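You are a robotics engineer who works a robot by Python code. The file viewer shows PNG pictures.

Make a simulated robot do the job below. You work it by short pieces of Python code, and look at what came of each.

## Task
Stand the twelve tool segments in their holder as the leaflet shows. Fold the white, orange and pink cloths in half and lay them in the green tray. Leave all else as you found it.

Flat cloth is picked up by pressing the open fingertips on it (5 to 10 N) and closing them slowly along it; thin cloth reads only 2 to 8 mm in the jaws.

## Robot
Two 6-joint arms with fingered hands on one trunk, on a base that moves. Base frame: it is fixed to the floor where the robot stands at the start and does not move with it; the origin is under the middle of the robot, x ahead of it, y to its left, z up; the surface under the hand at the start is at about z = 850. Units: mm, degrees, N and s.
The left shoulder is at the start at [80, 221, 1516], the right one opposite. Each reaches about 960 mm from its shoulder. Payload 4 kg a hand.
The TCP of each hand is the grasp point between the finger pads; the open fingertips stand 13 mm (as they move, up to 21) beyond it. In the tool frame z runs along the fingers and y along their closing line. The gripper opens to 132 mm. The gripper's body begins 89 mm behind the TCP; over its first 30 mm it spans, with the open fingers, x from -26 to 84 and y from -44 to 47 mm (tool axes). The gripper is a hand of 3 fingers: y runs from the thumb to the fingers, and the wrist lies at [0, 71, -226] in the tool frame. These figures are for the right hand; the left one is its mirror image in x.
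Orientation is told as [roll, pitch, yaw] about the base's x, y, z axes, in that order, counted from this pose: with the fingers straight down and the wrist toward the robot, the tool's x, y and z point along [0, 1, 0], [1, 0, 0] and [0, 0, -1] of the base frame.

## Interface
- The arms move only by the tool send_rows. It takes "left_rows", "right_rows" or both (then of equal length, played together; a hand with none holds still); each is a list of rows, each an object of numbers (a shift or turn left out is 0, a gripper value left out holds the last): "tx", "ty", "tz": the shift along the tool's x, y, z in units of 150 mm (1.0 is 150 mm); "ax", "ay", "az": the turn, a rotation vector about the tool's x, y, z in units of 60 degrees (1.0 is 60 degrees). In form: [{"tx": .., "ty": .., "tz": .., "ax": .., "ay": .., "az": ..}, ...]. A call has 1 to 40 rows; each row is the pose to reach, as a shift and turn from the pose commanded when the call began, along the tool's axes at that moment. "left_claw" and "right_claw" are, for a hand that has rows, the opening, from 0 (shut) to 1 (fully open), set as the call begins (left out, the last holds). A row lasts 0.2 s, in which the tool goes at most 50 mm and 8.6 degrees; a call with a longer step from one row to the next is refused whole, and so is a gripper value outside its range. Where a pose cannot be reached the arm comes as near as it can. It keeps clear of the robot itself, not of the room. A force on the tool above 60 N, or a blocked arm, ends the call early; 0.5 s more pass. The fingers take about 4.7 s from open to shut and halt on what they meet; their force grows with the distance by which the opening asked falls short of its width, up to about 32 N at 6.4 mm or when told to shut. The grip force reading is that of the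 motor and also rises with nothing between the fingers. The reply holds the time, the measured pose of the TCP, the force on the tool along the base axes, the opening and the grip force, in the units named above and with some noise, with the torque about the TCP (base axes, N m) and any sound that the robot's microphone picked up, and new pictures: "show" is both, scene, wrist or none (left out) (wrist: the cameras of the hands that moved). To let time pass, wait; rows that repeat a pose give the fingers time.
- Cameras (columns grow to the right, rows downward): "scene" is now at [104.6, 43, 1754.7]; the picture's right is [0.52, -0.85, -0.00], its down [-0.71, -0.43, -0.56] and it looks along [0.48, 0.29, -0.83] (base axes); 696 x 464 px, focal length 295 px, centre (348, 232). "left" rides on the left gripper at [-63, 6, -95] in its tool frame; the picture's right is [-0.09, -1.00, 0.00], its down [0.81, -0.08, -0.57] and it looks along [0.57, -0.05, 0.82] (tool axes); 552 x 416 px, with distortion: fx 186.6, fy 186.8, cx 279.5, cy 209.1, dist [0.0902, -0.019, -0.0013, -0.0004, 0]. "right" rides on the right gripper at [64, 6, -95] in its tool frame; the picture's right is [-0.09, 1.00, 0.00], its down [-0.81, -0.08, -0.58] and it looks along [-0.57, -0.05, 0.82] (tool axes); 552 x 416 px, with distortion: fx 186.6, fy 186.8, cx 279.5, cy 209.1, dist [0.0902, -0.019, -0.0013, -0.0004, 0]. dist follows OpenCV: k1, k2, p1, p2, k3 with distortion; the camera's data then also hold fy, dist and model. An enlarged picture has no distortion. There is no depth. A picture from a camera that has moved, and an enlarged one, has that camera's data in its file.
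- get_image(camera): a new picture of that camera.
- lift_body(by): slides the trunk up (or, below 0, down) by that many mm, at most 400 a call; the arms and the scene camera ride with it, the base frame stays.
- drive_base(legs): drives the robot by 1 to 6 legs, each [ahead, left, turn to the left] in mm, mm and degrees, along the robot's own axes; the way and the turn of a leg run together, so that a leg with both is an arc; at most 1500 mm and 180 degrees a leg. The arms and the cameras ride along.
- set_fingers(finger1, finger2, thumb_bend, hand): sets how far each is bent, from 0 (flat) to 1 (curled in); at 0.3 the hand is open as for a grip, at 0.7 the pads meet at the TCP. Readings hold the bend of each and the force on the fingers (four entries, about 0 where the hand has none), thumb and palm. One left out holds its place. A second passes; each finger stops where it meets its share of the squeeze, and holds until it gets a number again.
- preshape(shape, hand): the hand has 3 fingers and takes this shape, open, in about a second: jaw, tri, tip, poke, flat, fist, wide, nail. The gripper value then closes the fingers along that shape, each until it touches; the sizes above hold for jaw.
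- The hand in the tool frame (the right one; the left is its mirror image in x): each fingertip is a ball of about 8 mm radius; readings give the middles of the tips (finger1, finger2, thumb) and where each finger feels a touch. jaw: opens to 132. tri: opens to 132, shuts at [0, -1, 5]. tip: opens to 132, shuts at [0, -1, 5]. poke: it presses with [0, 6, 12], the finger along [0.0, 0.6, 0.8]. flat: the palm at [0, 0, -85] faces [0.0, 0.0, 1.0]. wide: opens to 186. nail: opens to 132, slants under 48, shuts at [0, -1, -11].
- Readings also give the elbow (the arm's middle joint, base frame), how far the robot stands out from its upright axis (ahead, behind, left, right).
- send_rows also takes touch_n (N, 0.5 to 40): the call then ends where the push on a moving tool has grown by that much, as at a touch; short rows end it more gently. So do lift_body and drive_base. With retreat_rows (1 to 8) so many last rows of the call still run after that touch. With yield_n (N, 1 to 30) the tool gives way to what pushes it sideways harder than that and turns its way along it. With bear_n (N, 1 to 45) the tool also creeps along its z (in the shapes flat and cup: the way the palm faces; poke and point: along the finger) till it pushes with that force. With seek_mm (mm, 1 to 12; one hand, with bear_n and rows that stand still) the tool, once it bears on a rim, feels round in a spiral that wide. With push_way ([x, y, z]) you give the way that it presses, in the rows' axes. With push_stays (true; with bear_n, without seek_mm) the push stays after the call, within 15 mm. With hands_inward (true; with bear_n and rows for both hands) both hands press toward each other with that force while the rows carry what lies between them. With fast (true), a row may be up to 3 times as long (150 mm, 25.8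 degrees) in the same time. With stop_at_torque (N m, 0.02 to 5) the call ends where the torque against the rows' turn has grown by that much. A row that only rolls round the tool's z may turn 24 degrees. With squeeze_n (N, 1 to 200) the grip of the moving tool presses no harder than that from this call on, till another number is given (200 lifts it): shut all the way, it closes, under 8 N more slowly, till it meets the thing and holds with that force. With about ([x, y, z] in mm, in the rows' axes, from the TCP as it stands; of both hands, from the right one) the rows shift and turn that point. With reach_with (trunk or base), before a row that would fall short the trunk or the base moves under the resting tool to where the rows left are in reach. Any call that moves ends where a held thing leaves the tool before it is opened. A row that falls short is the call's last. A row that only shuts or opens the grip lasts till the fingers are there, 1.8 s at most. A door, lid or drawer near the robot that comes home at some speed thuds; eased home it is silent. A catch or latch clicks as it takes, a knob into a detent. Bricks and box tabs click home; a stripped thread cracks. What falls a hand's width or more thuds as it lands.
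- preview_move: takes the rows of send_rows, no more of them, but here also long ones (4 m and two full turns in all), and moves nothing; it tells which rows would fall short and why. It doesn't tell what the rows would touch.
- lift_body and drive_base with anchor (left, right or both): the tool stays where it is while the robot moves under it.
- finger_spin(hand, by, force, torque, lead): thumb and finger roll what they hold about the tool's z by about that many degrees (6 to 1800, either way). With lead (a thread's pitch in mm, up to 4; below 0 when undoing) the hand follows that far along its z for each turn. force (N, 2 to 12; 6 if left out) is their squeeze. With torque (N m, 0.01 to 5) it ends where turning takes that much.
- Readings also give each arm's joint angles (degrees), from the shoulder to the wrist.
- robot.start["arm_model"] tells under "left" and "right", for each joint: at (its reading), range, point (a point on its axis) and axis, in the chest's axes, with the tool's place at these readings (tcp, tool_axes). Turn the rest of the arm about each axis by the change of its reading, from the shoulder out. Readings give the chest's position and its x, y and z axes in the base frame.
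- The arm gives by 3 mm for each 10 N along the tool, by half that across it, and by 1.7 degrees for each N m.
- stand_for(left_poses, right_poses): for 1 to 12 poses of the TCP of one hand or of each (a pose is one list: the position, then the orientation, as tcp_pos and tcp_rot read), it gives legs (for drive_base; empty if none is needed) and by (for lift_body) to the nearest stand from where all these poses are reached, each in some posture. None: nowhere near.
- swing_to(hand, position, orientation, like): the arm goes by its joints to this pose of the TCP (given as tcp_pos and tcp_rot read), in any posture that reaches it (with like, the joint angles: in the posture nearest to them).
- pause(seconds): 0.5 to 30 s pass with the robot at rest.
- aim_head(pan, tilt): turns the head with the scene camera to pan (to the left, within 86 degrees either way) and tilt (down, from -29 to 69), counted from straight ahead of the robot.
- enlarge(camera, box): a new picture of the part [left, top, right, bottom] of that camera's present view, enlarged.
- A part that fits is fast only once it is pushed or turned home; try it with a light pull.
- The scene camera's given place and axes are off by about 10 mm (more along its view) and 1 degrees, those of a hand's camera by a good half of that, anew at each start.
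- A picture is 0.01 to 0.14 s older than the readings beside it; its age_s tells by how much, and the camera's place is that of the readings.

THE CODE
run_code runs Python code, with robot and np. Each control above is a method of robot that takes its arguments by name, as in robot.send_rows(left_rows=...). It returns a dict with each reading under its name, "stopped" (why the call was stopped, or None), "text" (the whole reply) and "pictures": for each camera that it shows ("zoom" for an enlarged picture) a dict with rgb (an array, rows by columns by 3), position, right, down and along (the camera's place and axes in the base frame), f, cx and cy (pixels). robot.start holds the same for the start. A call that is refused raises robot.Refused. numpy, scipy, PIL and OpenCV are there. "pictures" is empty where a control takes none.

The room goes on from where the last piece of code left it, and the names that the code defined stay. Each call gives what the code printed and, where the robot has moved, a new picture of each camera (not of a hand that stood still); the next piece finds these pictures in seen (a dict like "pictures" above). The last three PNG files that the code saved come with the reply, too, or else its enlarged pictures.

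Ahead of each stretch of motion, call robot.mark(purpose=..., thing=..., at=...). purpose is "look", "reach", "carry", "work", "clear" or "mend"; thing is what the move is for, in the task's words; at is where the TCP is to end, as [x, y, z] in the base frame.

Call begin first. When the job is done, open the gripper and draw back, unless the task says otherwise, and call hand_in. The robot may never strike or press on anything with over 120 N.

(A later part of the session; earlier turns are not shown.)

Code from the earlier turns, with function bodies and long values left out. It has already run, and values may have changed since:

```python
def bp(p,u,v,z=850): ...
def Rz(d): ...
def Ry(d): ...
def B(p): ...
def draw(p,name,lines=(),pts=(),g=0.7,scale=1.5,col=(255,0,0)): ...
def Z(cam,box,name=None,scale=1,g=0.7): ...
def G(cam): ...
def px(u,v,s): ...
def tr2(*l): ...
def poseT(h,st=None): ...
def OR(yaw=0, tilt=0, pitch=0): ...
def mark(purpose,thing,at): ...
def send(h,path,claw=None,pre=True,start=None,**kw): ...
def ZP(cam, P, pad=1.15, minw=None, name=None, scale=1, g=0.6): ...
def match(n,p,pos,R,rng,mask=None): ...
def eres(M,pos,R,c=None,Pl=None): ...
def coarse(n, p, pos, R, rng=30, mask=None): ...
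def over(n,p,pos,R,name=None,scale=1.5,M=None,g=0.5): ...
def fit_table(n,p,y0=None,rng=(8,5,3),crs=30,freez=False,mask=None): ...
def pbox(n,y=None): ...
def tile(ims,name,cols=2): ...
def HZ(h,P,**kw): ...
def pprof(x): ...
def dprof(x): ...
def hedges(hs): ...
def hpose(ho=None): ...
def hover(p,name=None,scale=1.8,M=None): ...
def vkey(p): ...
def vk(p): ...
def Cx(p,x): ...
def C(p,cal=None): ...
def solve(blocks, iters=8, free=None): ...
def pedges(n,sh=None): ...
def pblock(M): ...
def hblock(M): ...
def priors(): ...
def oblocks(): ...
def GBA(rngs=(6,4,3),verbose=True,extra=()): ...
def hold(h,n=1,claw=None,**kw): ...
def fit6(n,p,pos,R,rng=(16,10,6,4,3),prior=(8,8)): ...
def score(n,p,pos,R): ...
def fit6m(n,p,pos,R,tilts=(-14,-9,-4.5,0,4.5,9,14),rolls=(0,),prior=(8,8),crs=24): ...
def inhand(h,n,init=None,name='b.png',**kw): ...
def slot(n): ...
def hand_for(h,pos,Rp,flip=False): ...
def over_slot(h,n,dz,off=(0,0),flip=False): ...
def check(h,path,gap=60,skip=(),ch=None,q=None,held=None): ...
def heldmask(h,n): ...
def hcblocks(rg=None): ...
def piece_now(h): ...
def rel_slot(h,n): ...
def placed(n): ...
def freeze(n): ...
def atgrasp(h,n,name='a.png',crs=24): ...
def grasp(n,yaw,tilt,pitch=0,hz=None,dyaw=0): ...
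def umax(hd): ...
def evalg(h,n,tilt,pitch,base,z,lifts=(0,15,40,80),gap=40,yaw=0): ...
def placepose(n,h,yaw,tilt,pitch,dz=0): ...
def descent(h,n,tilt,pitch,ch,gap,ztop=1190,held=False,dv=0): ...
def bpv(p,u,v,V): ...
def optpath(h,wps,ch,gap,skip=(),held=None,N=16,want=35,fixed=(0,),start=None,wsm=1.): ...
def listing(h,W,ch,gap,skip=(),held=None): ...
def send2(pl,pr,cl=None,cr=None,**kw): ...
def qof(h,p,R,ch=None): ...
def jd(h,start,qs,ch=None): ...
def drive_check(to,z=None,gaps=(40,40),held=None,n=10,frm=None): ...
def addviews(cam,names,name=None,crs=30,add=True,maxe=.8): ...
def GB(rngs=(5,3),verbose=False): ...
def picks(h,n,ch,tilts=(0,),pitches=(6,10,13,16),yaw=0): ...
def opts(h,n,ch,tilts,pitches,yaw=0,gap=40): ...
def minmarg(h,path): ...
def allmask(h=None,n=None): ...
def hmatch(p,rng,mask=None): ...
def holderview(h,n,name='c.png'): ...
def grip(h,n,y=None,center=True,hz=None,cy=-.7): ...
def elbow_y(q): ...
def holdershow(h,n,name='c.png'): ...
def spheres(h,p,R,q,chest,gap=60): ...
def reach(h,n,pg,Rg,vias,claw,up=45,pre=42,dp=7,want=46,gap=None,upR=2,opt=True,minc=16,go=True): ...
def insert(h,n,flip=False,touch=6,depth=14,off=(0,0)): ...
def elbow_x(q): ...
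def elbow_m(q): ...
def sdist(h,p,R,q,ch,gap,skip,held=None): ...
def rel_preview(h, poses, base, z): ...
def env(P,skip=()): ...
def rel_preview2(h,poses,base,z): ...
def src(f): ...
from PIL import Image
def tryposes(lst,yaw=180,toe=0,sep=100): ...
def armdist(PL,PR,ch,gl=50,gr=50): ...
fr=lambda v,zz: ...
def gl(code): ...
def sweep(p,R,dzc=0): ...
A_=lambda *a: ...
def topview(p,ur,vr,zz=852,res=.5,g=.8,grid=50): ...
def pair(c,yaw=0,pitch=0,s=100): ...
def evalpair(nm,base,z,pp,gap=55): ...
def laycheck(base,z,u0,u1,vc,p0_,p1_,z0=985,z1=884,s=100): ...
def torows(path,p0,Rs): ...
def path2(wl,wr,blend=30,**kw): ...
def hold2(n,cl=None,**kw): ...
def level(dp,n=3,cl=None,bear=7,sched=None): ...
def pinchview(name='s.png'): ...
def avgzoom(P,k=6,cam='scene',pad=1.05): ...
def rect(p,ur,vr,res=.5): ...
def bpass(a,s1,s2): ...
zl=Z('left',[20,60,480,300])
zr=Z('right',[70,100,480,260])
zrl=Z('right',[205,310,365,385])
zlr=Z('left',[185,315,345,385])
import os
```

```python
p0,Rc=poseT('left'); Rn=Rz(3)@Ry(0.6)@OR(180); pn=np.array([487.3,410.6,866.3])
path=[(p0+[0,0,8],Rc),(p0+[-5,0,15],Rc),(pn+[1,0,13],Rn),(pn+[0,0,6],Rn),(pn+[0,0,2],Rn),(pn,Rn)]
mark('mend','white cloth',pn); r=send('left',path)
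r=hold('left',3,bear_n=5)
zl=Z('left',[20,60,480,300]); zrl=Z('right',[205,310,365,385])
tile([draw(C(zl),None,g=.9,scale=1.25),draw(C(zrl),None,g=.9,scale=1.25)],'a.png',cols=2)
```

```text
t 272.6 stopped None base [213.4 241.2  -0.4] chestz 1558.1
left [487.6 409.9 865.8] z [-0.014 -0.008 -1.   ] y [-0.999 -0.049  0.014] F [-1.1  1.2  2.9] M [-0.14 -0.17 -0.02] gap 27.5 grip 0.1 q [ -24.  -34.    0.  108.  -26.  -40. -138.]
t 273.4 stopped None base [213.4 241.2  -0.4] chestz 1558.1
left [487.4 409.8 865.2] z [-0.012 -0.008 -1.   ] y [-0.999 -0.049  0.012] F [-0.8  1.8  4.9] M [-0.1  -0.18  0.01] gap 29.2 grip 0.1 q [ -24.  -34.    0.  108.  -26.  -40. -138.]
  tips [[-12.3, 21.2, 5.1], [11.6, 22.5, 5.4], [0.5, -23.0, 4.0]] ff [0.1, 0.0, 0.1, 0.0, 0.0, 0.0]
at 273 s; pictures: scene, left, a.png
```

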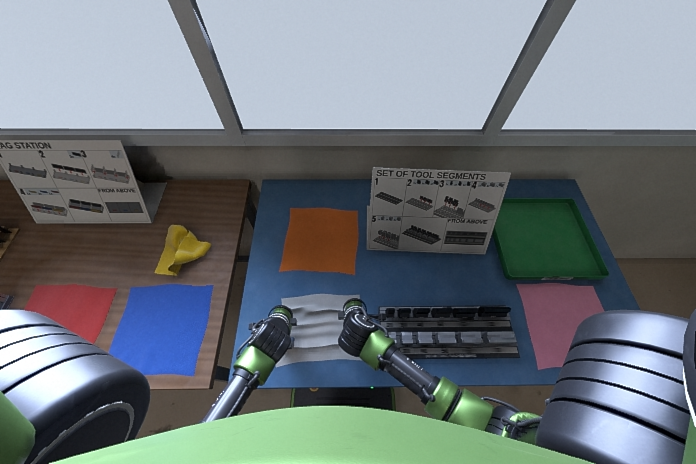

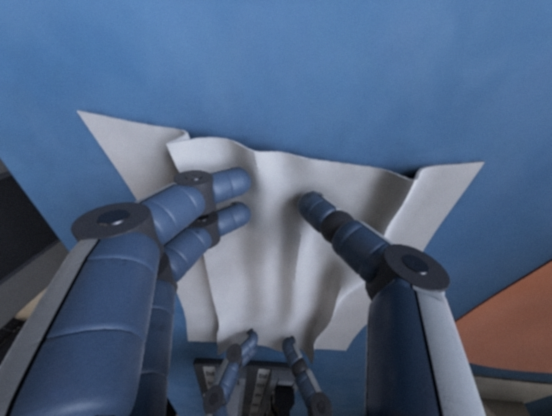

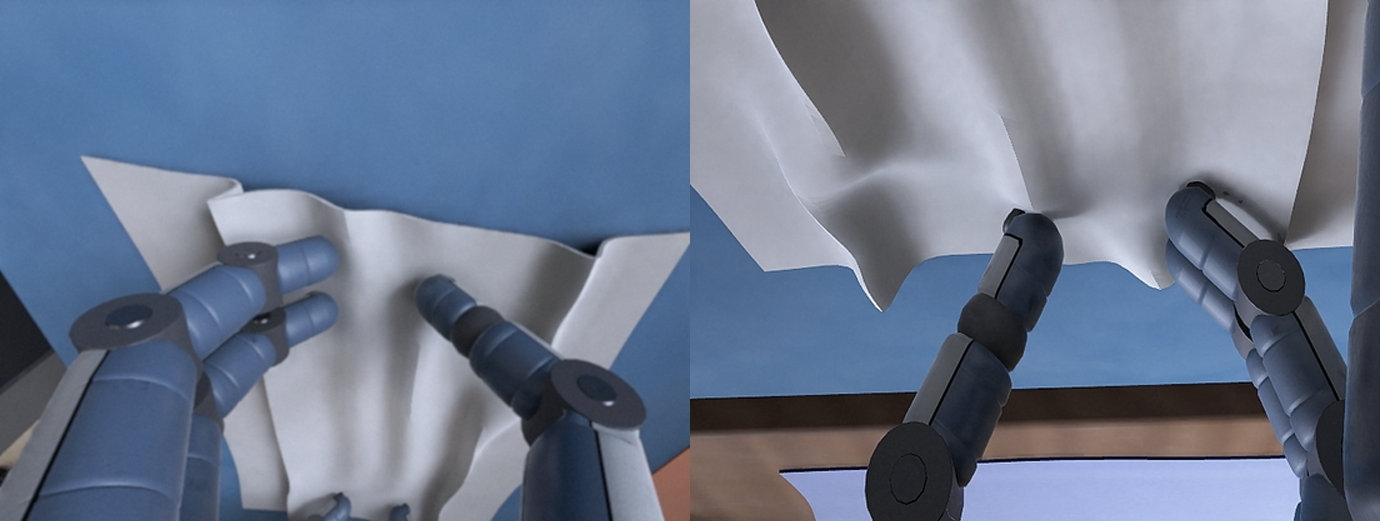

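```python
mark('work','white cloth',poseT('left')[0])
r=hold2(8,cl=0,bear_n=5,squeeze_n=7)
_=pinchview()
```

```text
t 277.6 stopped None base [213.4 241.2  -0.4] chestz 1558.1
left [488.  409.7 865.8] z [-0.013 -0.011 -1.   ] y [-0.999 -0.049  0.014] F [-0.4 -0.9  3.9] M [-0.09 -0.22 -0.04] gap 8.2 grip 6.9 q [ -24.  -34.    0.  108.  -25.  -40. -138.]
right [508.6 211.1 864.8] z [-0.007  0.001 -1.   ] y [-0.999 -0.04   0.007] F [-0.6  0.7  4.9] M [0.05 0.07 0.03] gap 4.1 grip 7.6 q [ -52.  -20.    0.   99.  -36.  -56. -116.]
   left tips [[-12.1, 6.4, 3.7], [11.0, 0.9, 2.5], [-0.7, -14.3, 2.9]] ff [0.1, 0.1, 0.0, 0.0, 0.0, 0.1]
   right tips [[11.1, 13.7, 4.0], [-11.7, 11.4, 5.1], [-0.6, -2.8, 3.1]] ff [0.0, 0.0, 0.0, 0.1, 0.1, 0.1]
at 278 s; pictures: scene, right, left, s.png
```

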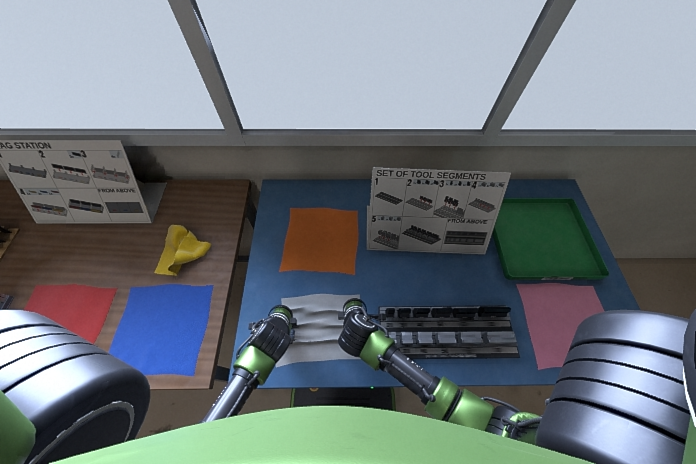

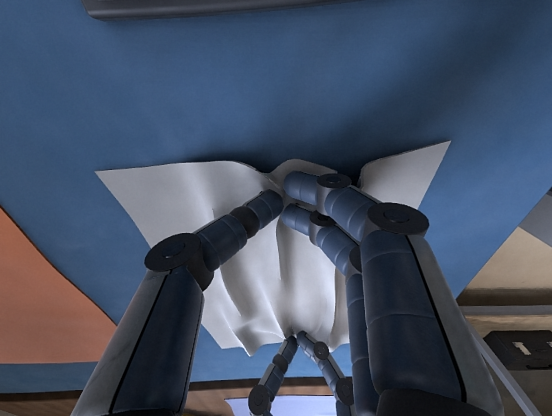

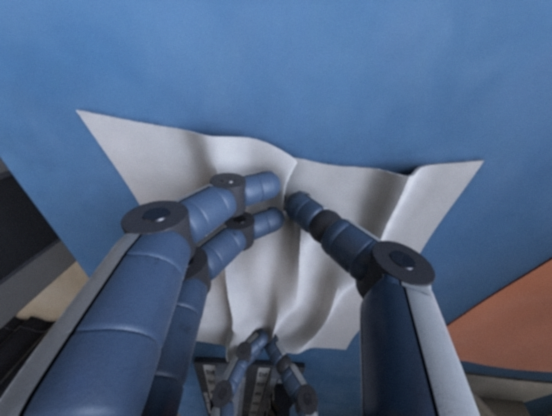

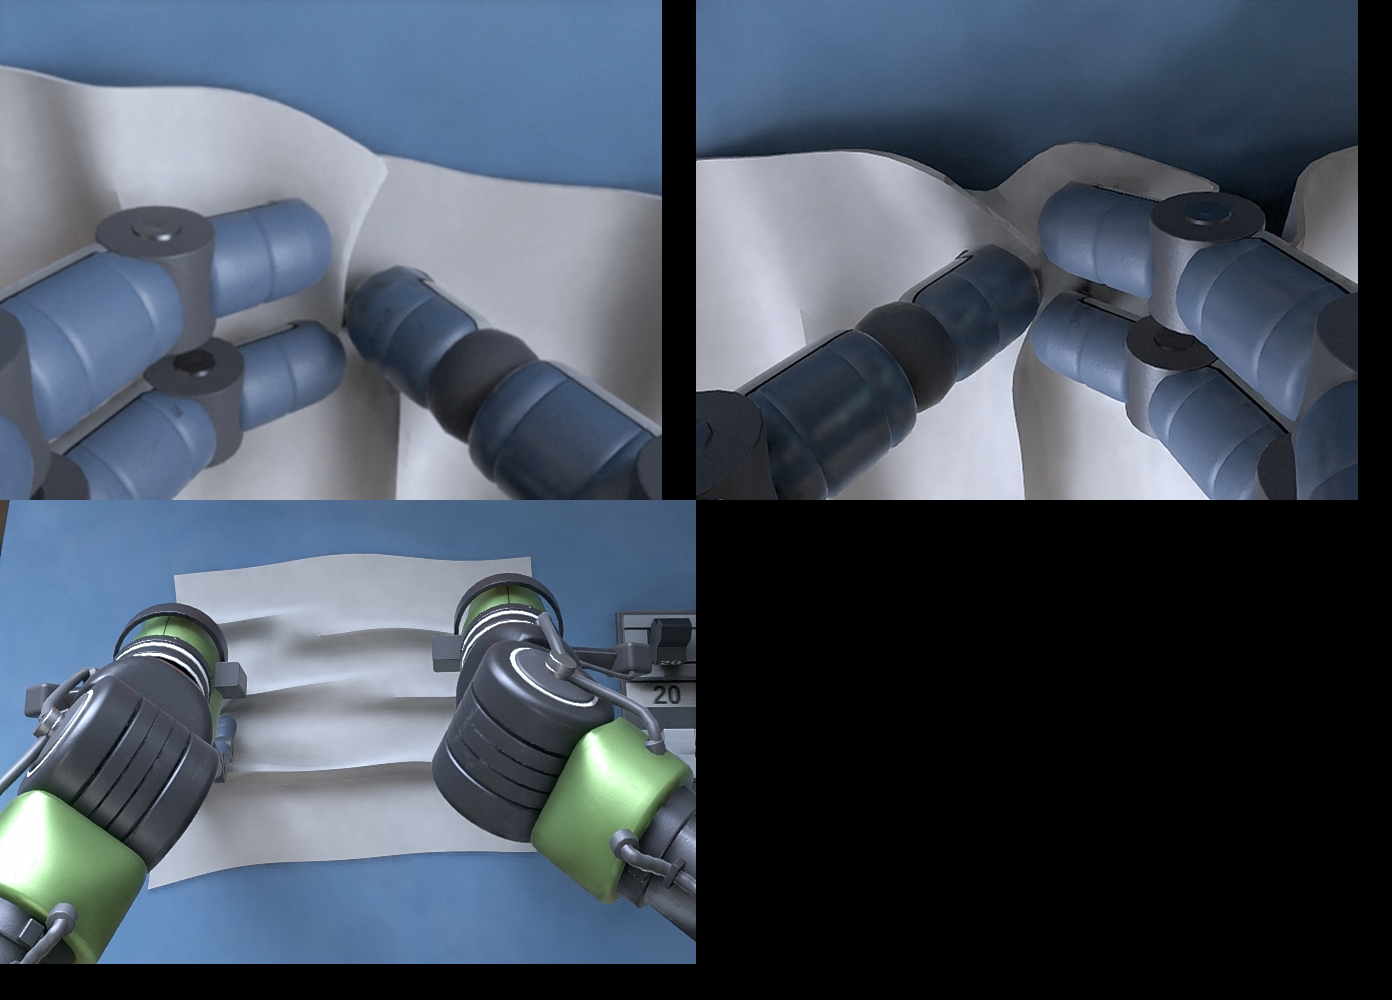

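```python
pl0,Rl0=poseT('left'); pr0,Rr0=poseT('right')
PL,PR=path2([(pl0+[3,0,45],Rl0)],[(pr0+[0,0,46],Rr0)],vmax=14,v0=5,v1=8,acc=3)
r=send2(PL,PR)
_=pinchview()
```

```text
t 278.8 stopped stopped in row 5 (left hand): the held thing left the tool; the commanded pose is now the measured one base [213.4 241.2  -0.4] chestz 1558.0
left [489.6 410.8 902.3] z [-0.017 -0.008 -1.   ] y [-0.999 -0.049  0.017] F [-1.2  1.1  0.4] M [-0.16 -0.14 -0.05] gap 0.0 grip 0.1 q [ -23.  -36.    0.  115.  -23.  -45. -142.]
right [508.3 211.  901.7] z [-0.007 -0.    -1.   ] y [-0.999 -0.038  0.007] F [ 0.   0.  -1.1] M [ 0.02 -0.02 -0.02] gap 3.4 grip 7.3 q [ -52.  -21.    0.  106.  -34.  -62. -120.]
at 279 s; pictures: scene, right, left, s.png
```

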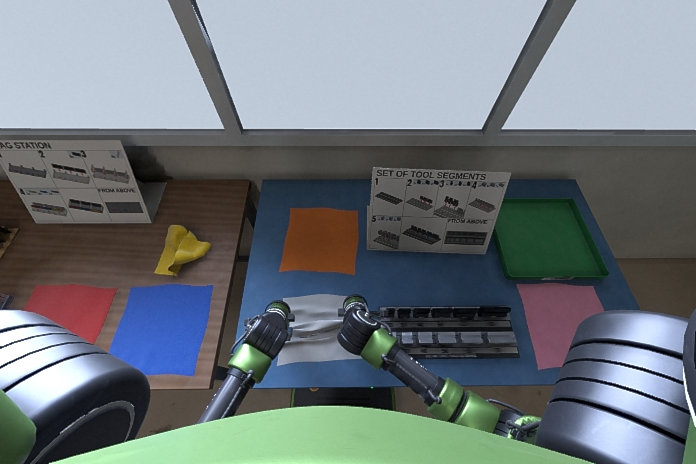

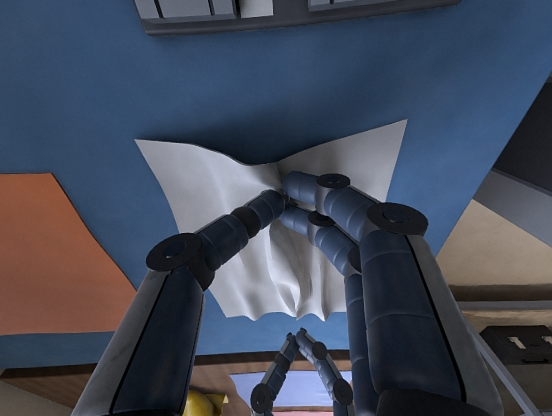

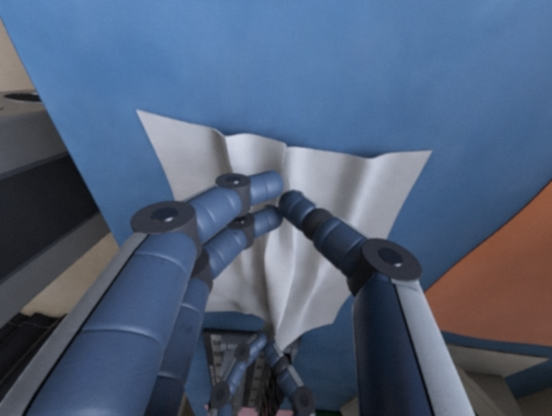

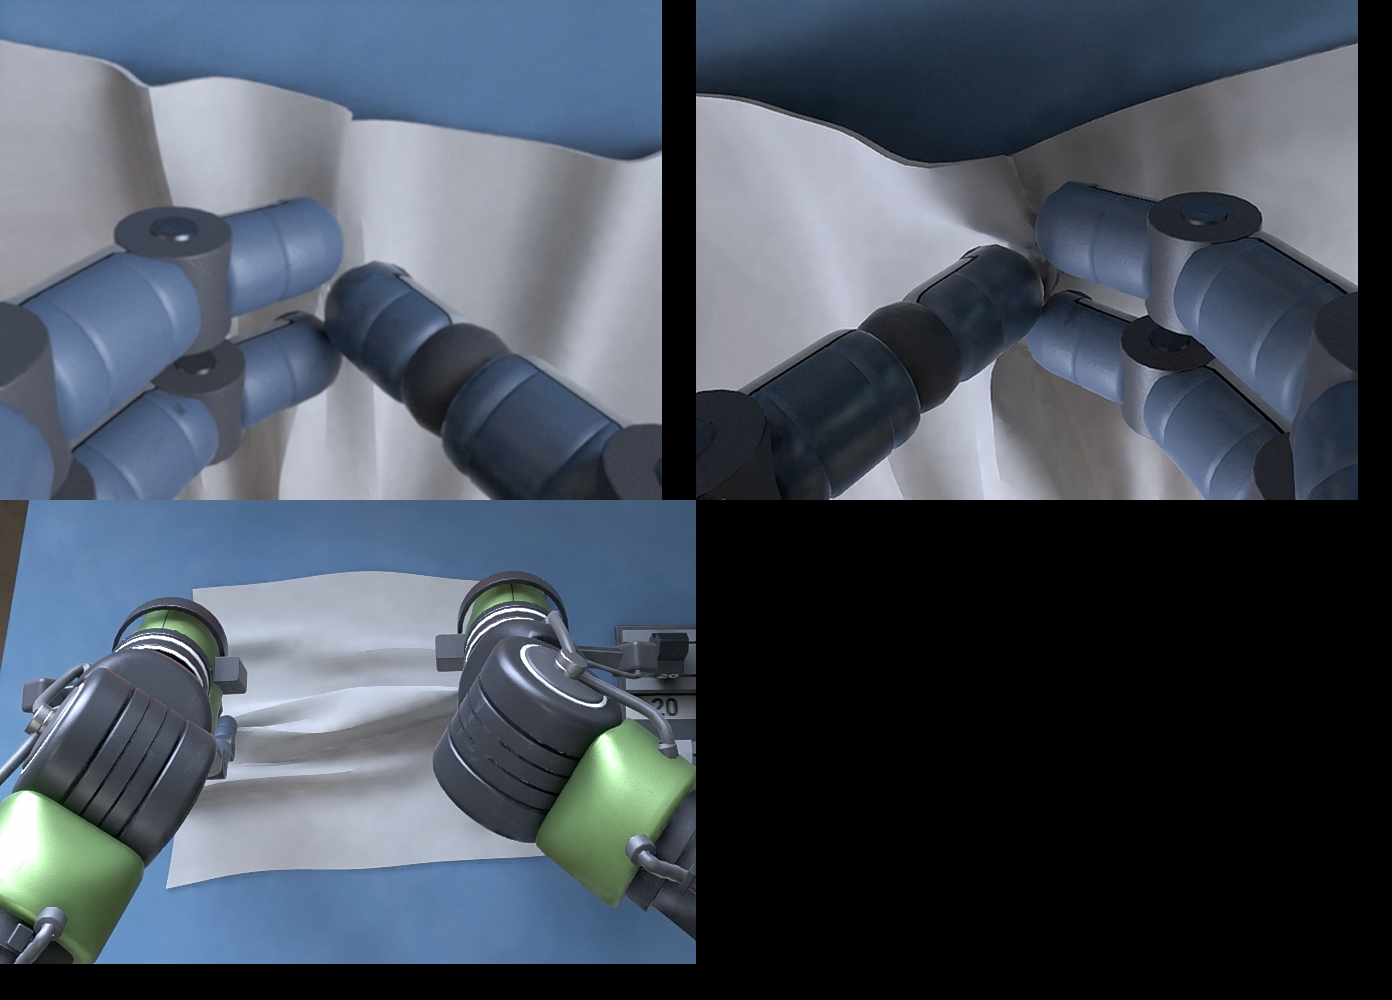

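```python
zl=Z('left',[120,70,450,260]); zrl=Z('right',[210,250,360,345]); zs=ZP('scene',np.array([[400,200,851],[600,200,851],[600,450,851],[400,450,851.]]),pad=1.0)
draw(C(zl),'a.png',g=.9,scale=2.4); draw(C(zrl),'b.png',g=.9,scale=2.4); Image.fromarray(topview(zs,(380,620),(170,470),res=.25,g=1.0)[0]).save('c.png')
```

```text
at 279 s; pictures: a.png, b.png, c.png
```

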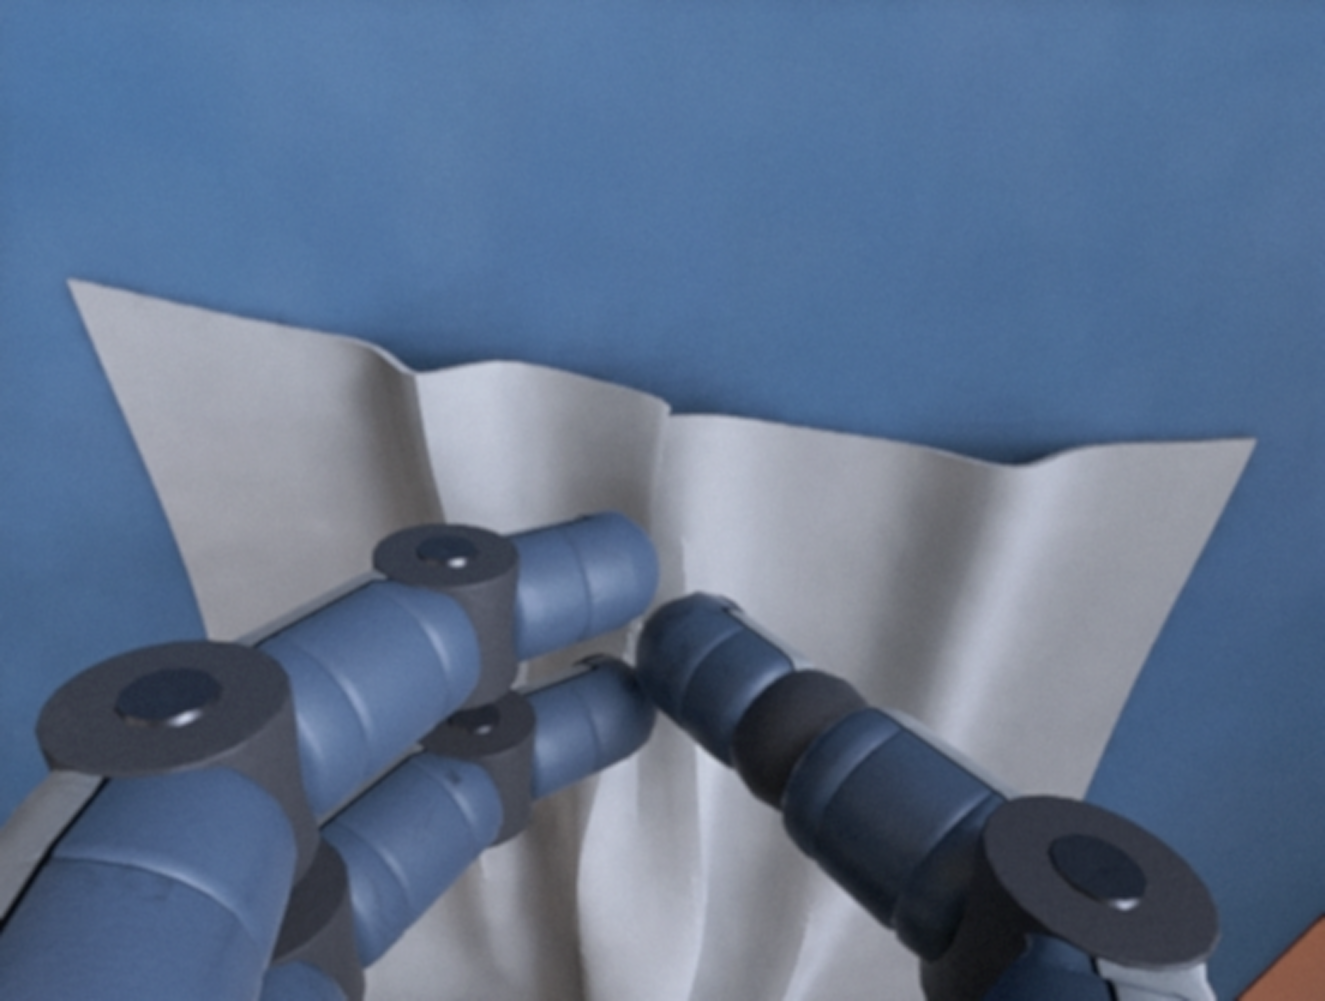

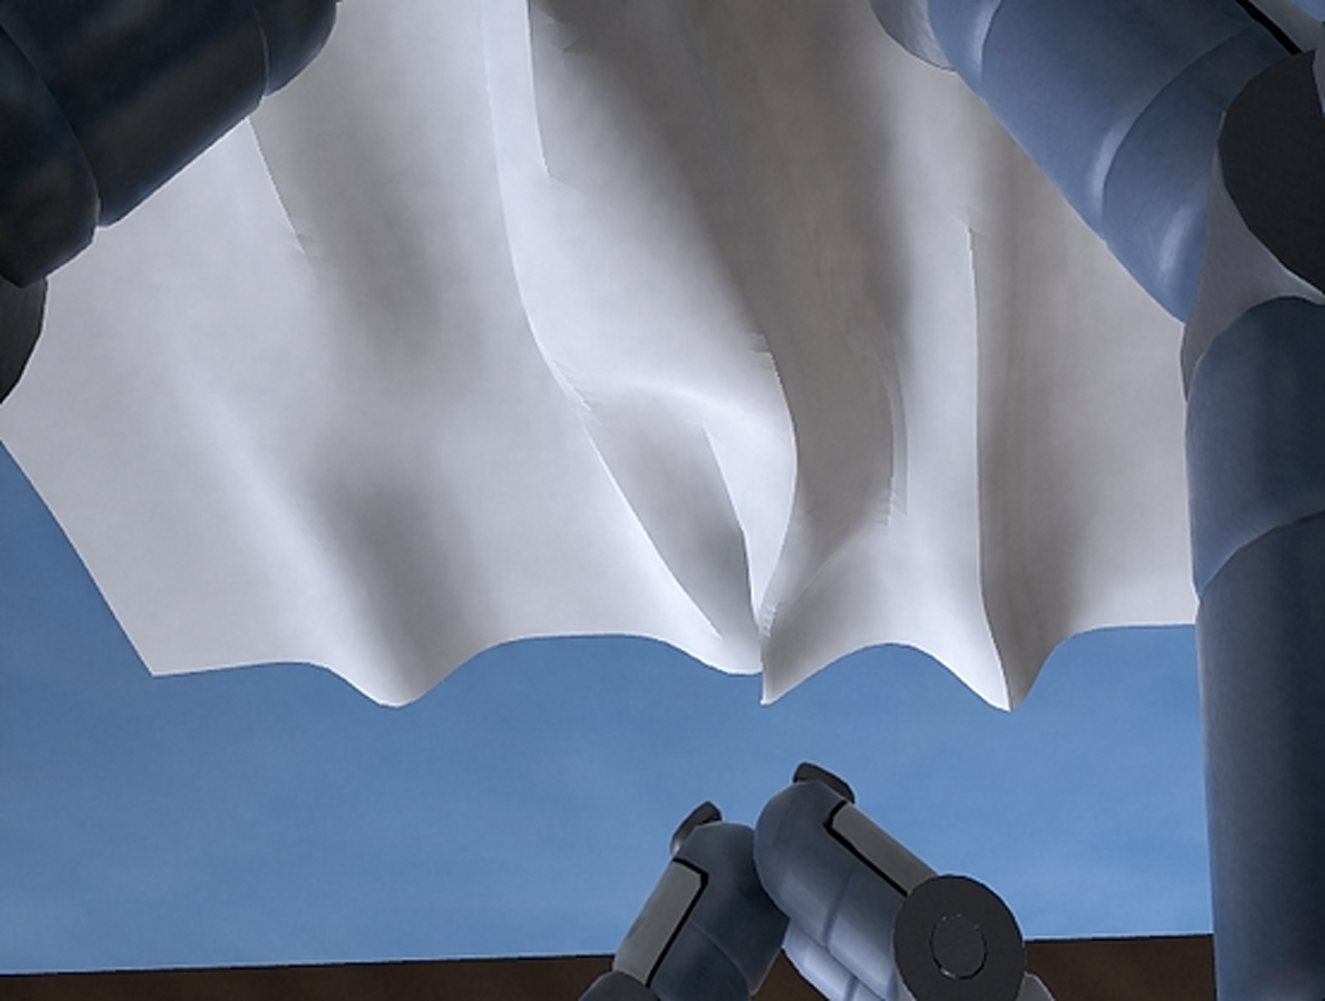

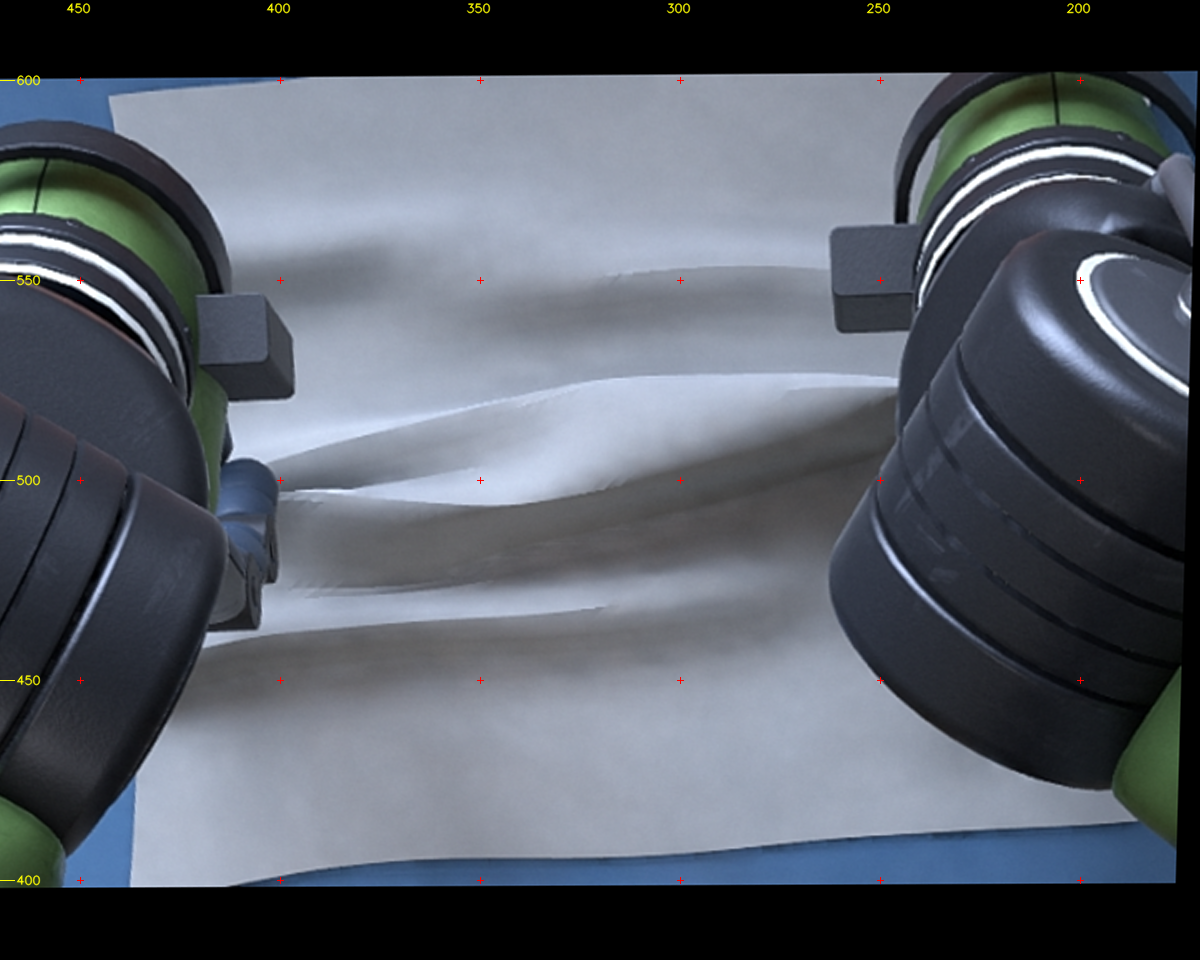

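```python
gr_=G('right'); print(bp(C(gr_),135,139,852).round(1),bp(C(gr_),407,120,852).round(1))
pl0,Rl0=poseT('left'); pr0,Rr0=poseT('right')
tg=pair((568,311,874),0,-0.7,s=98)
tl=(np.array([566,409,874.]),tg[0][1]); tr=(np.array([570,216,874.]),tg[1][1])
PL,PR=path2([(pl0+[45,0,0],tl[1]),tl],[(pr0+[35,2,2],tr[1]),tr],vmax=24,v0=8,v1=6,acc=6)
PL=[(pl0,Rl0)]+PL; PR=[(pr0,Rr0)]+PR
check('right',PR,22)
mark('mend','white cloth',tl[0]); r=send2(PL,PR,cl=0.165,cr=0.165,squeeze_n=200)
def tops(ur,vr,name='s.png',zz=852):
    gl_,gr_=G('left'),G('right'); zs=ZP('scene',np.array([[a_,b_,zz] for a_ in ur for b_ in vr],float),pad=1.05)
    tile([topview(x,ur,vr,zz)[0] for x in (gl_,gr_,zs)],name); return gl_,gr_,zs
_=tops((365,705),(155,480))
```

```text
[605.4 182.1 852. ] [416.  179.7 852. ]
right n 7 dmax 539 margin 40.5 qend [ -43.  -13.    0.   96.  -31.  -56. -125.] min [ -52.  -21.    0.   96.  -34.  -61. -125.] max [ -43.  -13.    0.  107.  -31.  -56. -120.] maxstep 3.0
  clear [(10, 'table', 'tip', 6), (50, 'p20', 'cam', 6), (62, 'holder', 'tip', 0), (76, 'p30', 'cam', 6), (82, 'd20', 'finger', 0)]
t 281.3 stopped None base [213.4 241.2  -0.4] chestz 1558.1
left [566.6 409.2 874.3] z [-0.014 -0.002 -1.   ] y [-1.    -0.     0.014] F [-0.8  1.2  0.9] M [-0.18 -0.08 -0.02] gap 22.8 grip 0.0 q [ -15.  -24.    0.  104.  -14.  -42. -158.]
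right [570.4 215.8 873.9] z [-0.012 -0.    -1.   ] y [-1.    -0.002  0.012] F [-0.4 -0.6  0.4] M [ 0.08 -0.05  0.01] gap 22.1 grip 0.0 q [ -43.  -13.    0.   96.  -31.  -56. -125.]
at 281 s; pictures: scene, right, left, s.png
```

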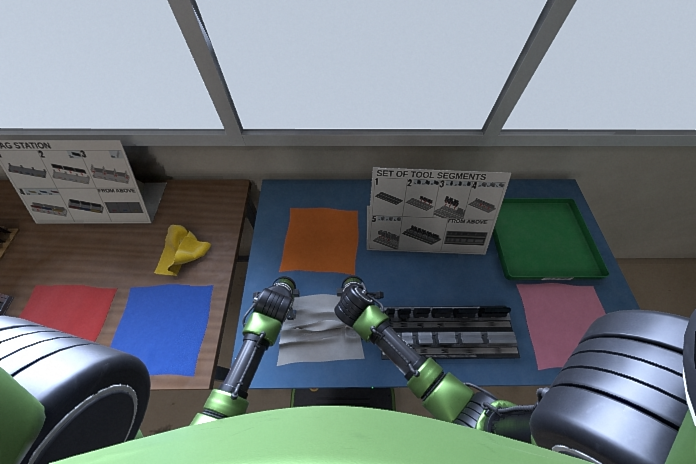

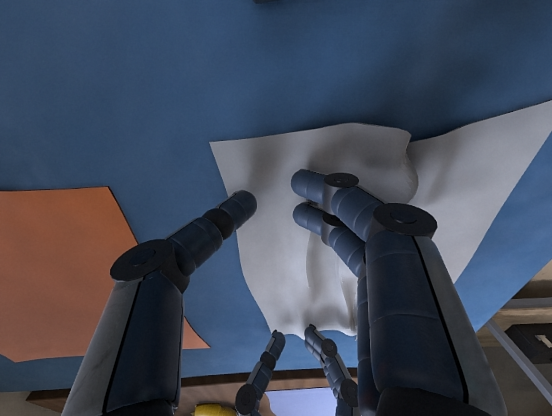

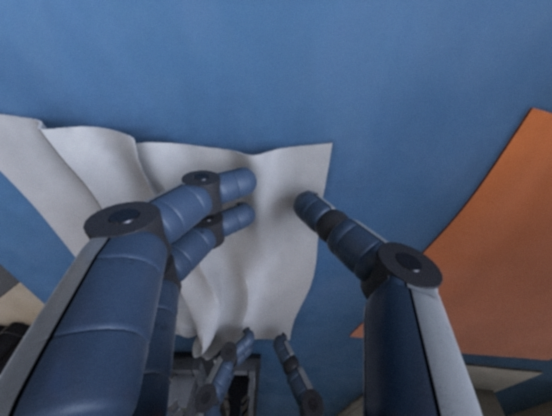

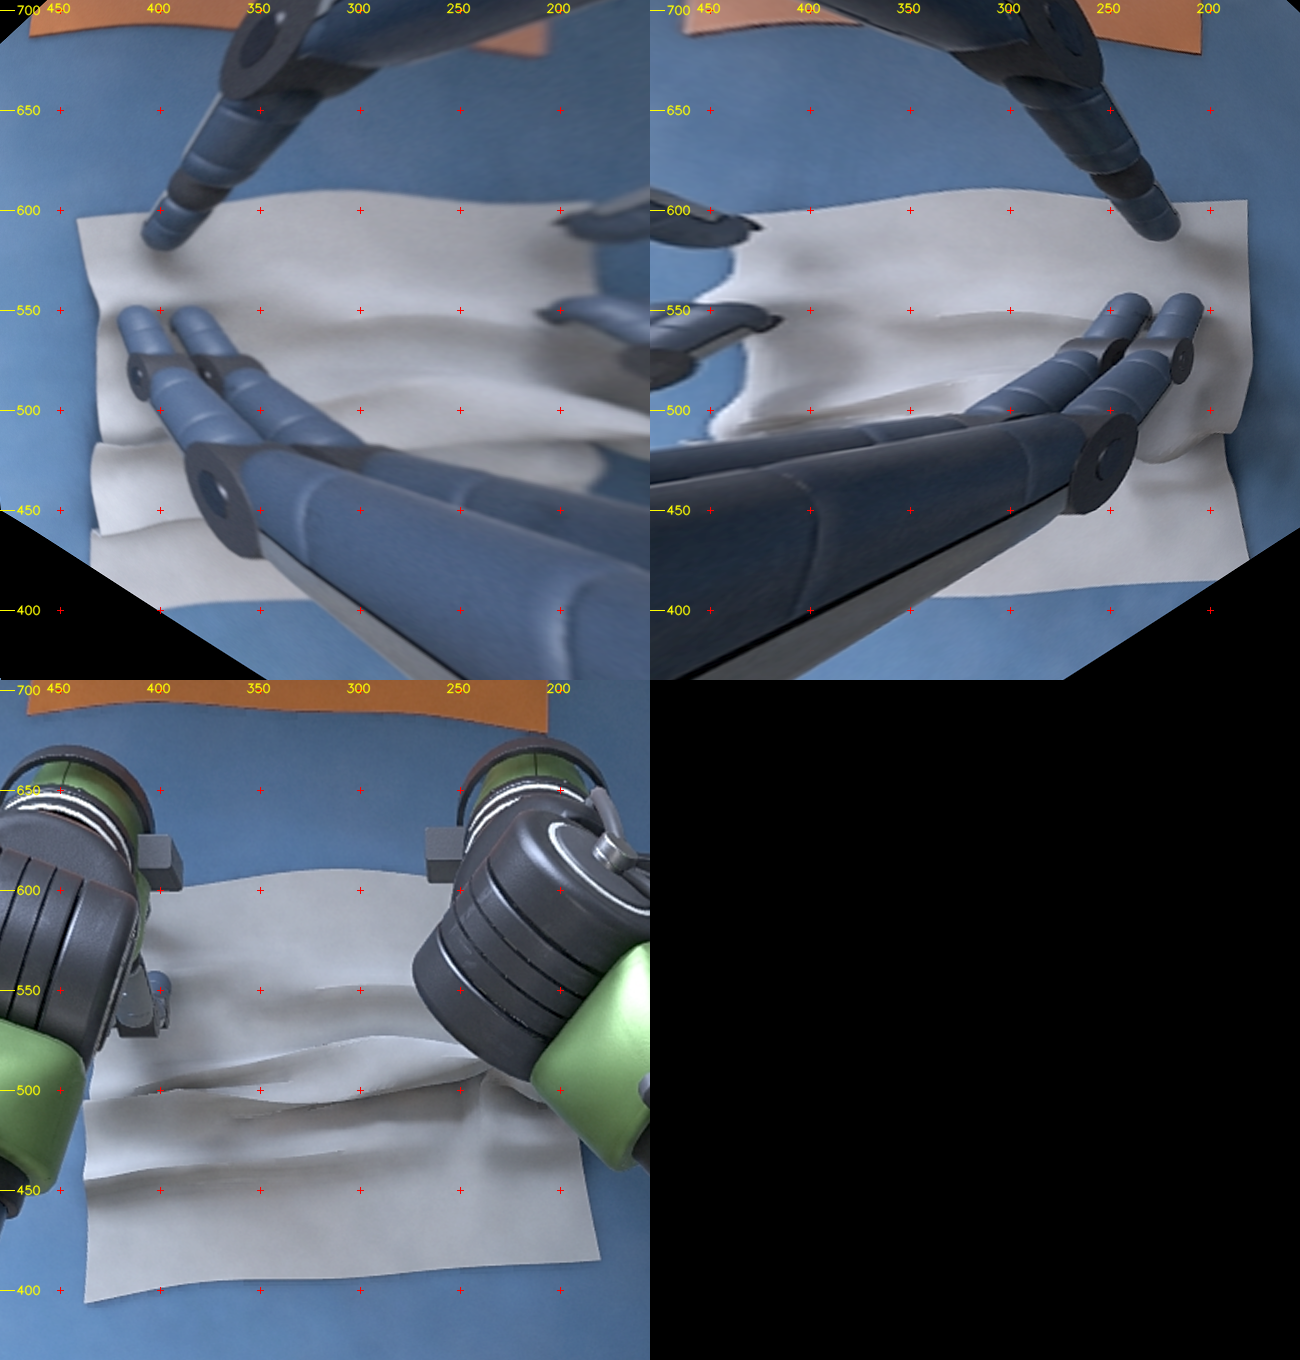

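```python
pl0,Rl0=poseT('left'); pr0,Rr0=poseT('right')
r=send2([(pl0+[0,0,-5],Rl0),(pl0+[0,0,-8.6],Rl0)],[(pr0+[0,0,-5],Rr0),(pr0+[0,0,-8.6],Rr0)])
pl0,Rl0=poseT('left'); pr0,Rr0=poseT('right')
PL,PR=path2([(pl0+[62,2,0],Rl0)],[(pr0+[69,0,0],Rr0)],vmax=10,v0=3,v1=3,acc=2)
r=send2([(pl0,Rl0)]+PL,[(pr0,Rr0)]+PR,bear_n=3.5)
_=tops((375,715),(155,480))
```

```text
t 282.3 stopped None base [213.4 241.2  -0.4] chestz 1558.1
left [566.6 408.5 865.7] z [-0.012 -0.002 -1.   ] y [-1.    -0.     0.012] F [-1.1  1.1  1.5] M [-0.08 -0.17 -0.02] gap 22.8 grip 0.1 q [ -15.  -24.    0.  102.  -15.  -41. -157.]
right [570.1 216.  865.8] z [-0.01  -0.002 -1.   ] y [-1.   -0.    0.01] F [ 0.5 -0.5  2. ] M [-0.04  0.03 -0.01] gap 22.4 grip 0.1 q [ -43.  -13.    0.   94.  -32.  -54. -124.]
t 285.1 stopped None base [213.4 241.2  -0.4] chestz 1558.1
left [626.7 410.6 865.5] z [-0.012 -0.002 -1.   ] y [-1.    -0.     0.012] F [-5.1 -0.7  5.6] M [-0.03 -0.3  -0.03] gap 21.8 grip 0.0 q [ -11.  -15.    0.   96.  -11.  -42. -163.]
right [637.9 216.  865.9] z [-0.01 -0.   -1.  ] y [-1.    -0.002  0.01 ] F [-3.4  0.9  4.4] M [ 0.   -0.06  0.02] gap 21.4 grip 0.0 q [ -35.   -5.    0.   86.  -28.  -51. -133.]
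at 285 s; pictures: scene, right, left, s.png
```

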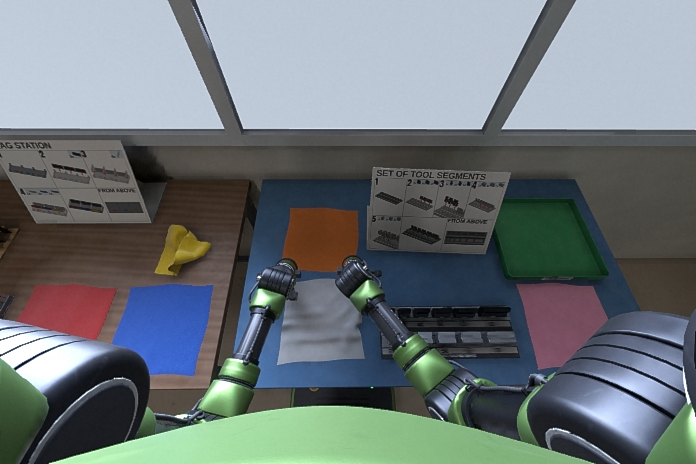

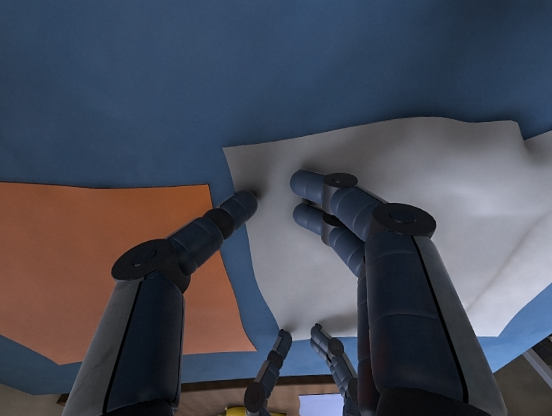

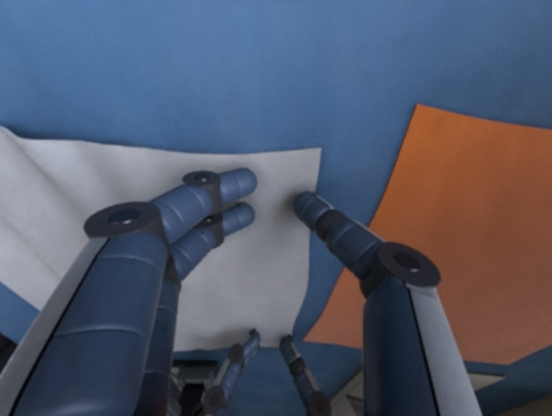

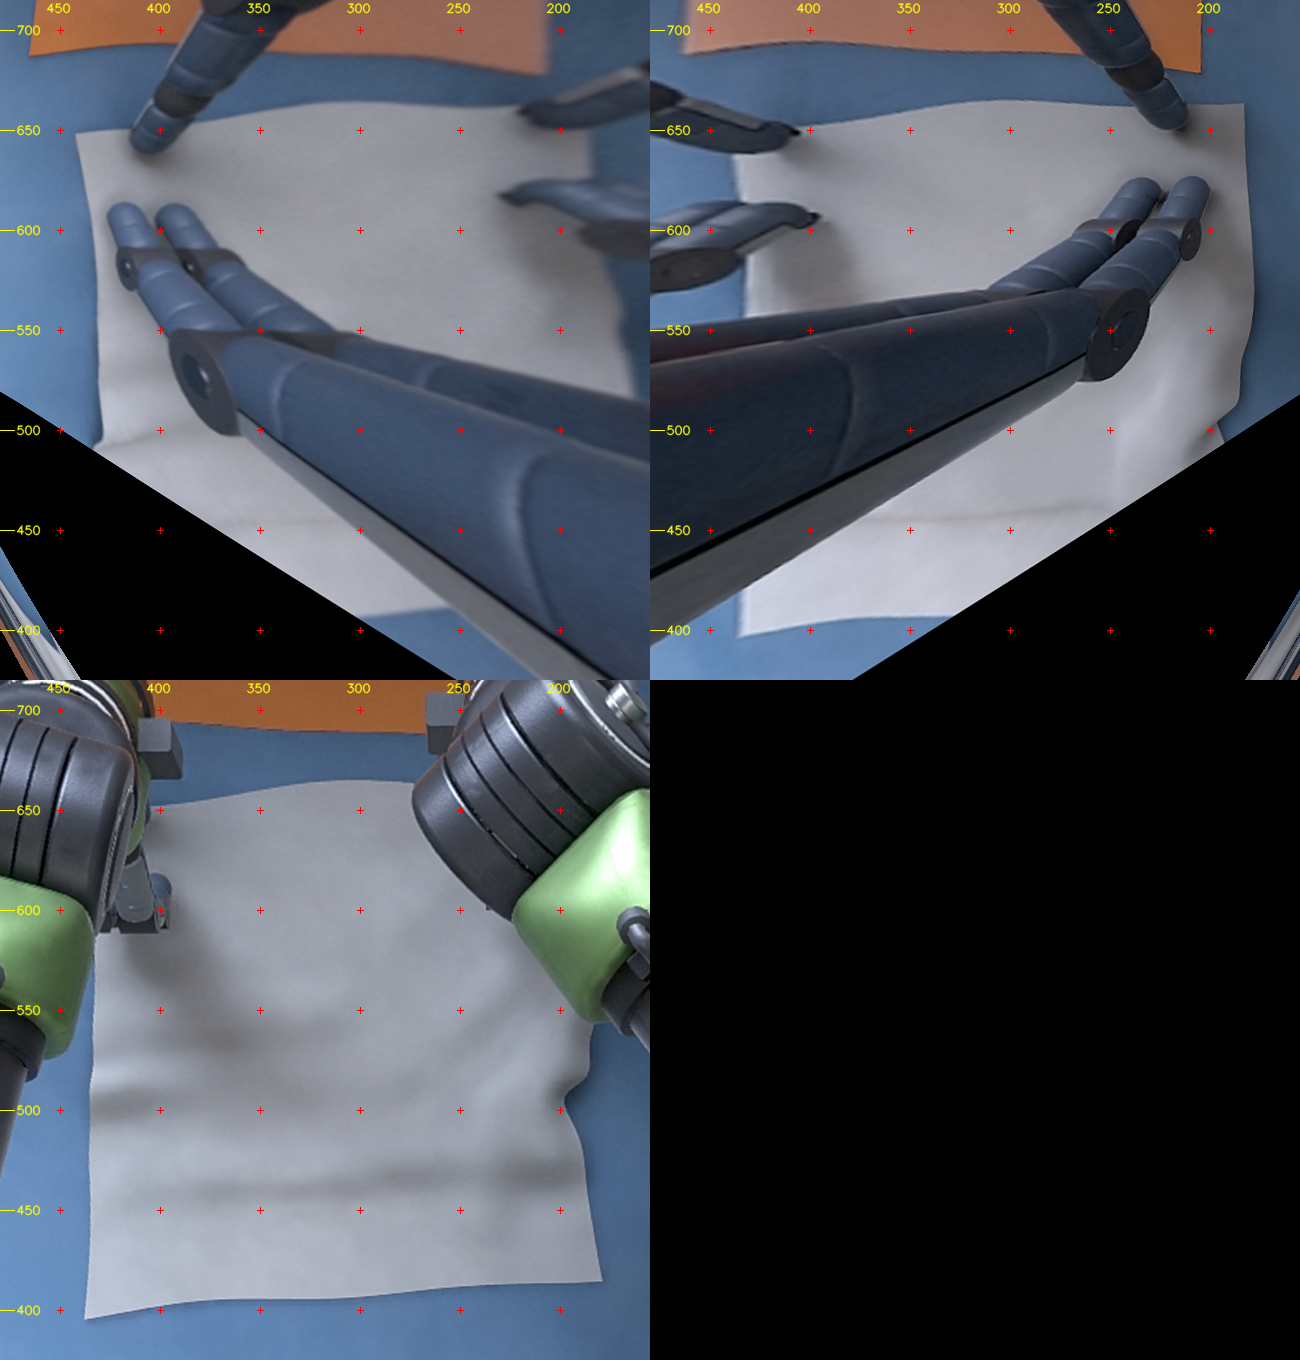

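```python
pl0,Rl0=poseT('left'); pr0,Rr0=poseT('right')
PL,PR=path2([(pl0+[13,1,0],Rl0)],[(pr0+[14,-1,0],Rr0)],vmax=4,v0=3,v1=3,acc=2)
r=send2(PL,PR,bear_n=4)
gl_,gr_,zs=tops((375,715),(155,480))
```

```text
t 286.5 stopped None base [213.4 241.2  -0.4] chestz 1558.1
left [639.9 411.4 865.6] z [-0.012 -0.002 -1.   ] y [-1.    -0.     0.012] F [-4.8 -0.8  4.6] M [-0.09 -0.36 -0.06] gap 22.4 grip 0.1 q [ -10.  -13.    0.   94.  -10.  -42. -164.]
right [652.8 215.1 865.7] z [-0.009  0.002 -1.   ] y [-1.    -0.002  0.009] F [-2.7  2.1  3.1] M [-0.09 -0.08  0.01] gap 22.8 grip 0.0 q [ -34.   -3.    0.   84.  -27.  -50. -135.]
at 287 s; pictures: scene, right, left, s.png
```

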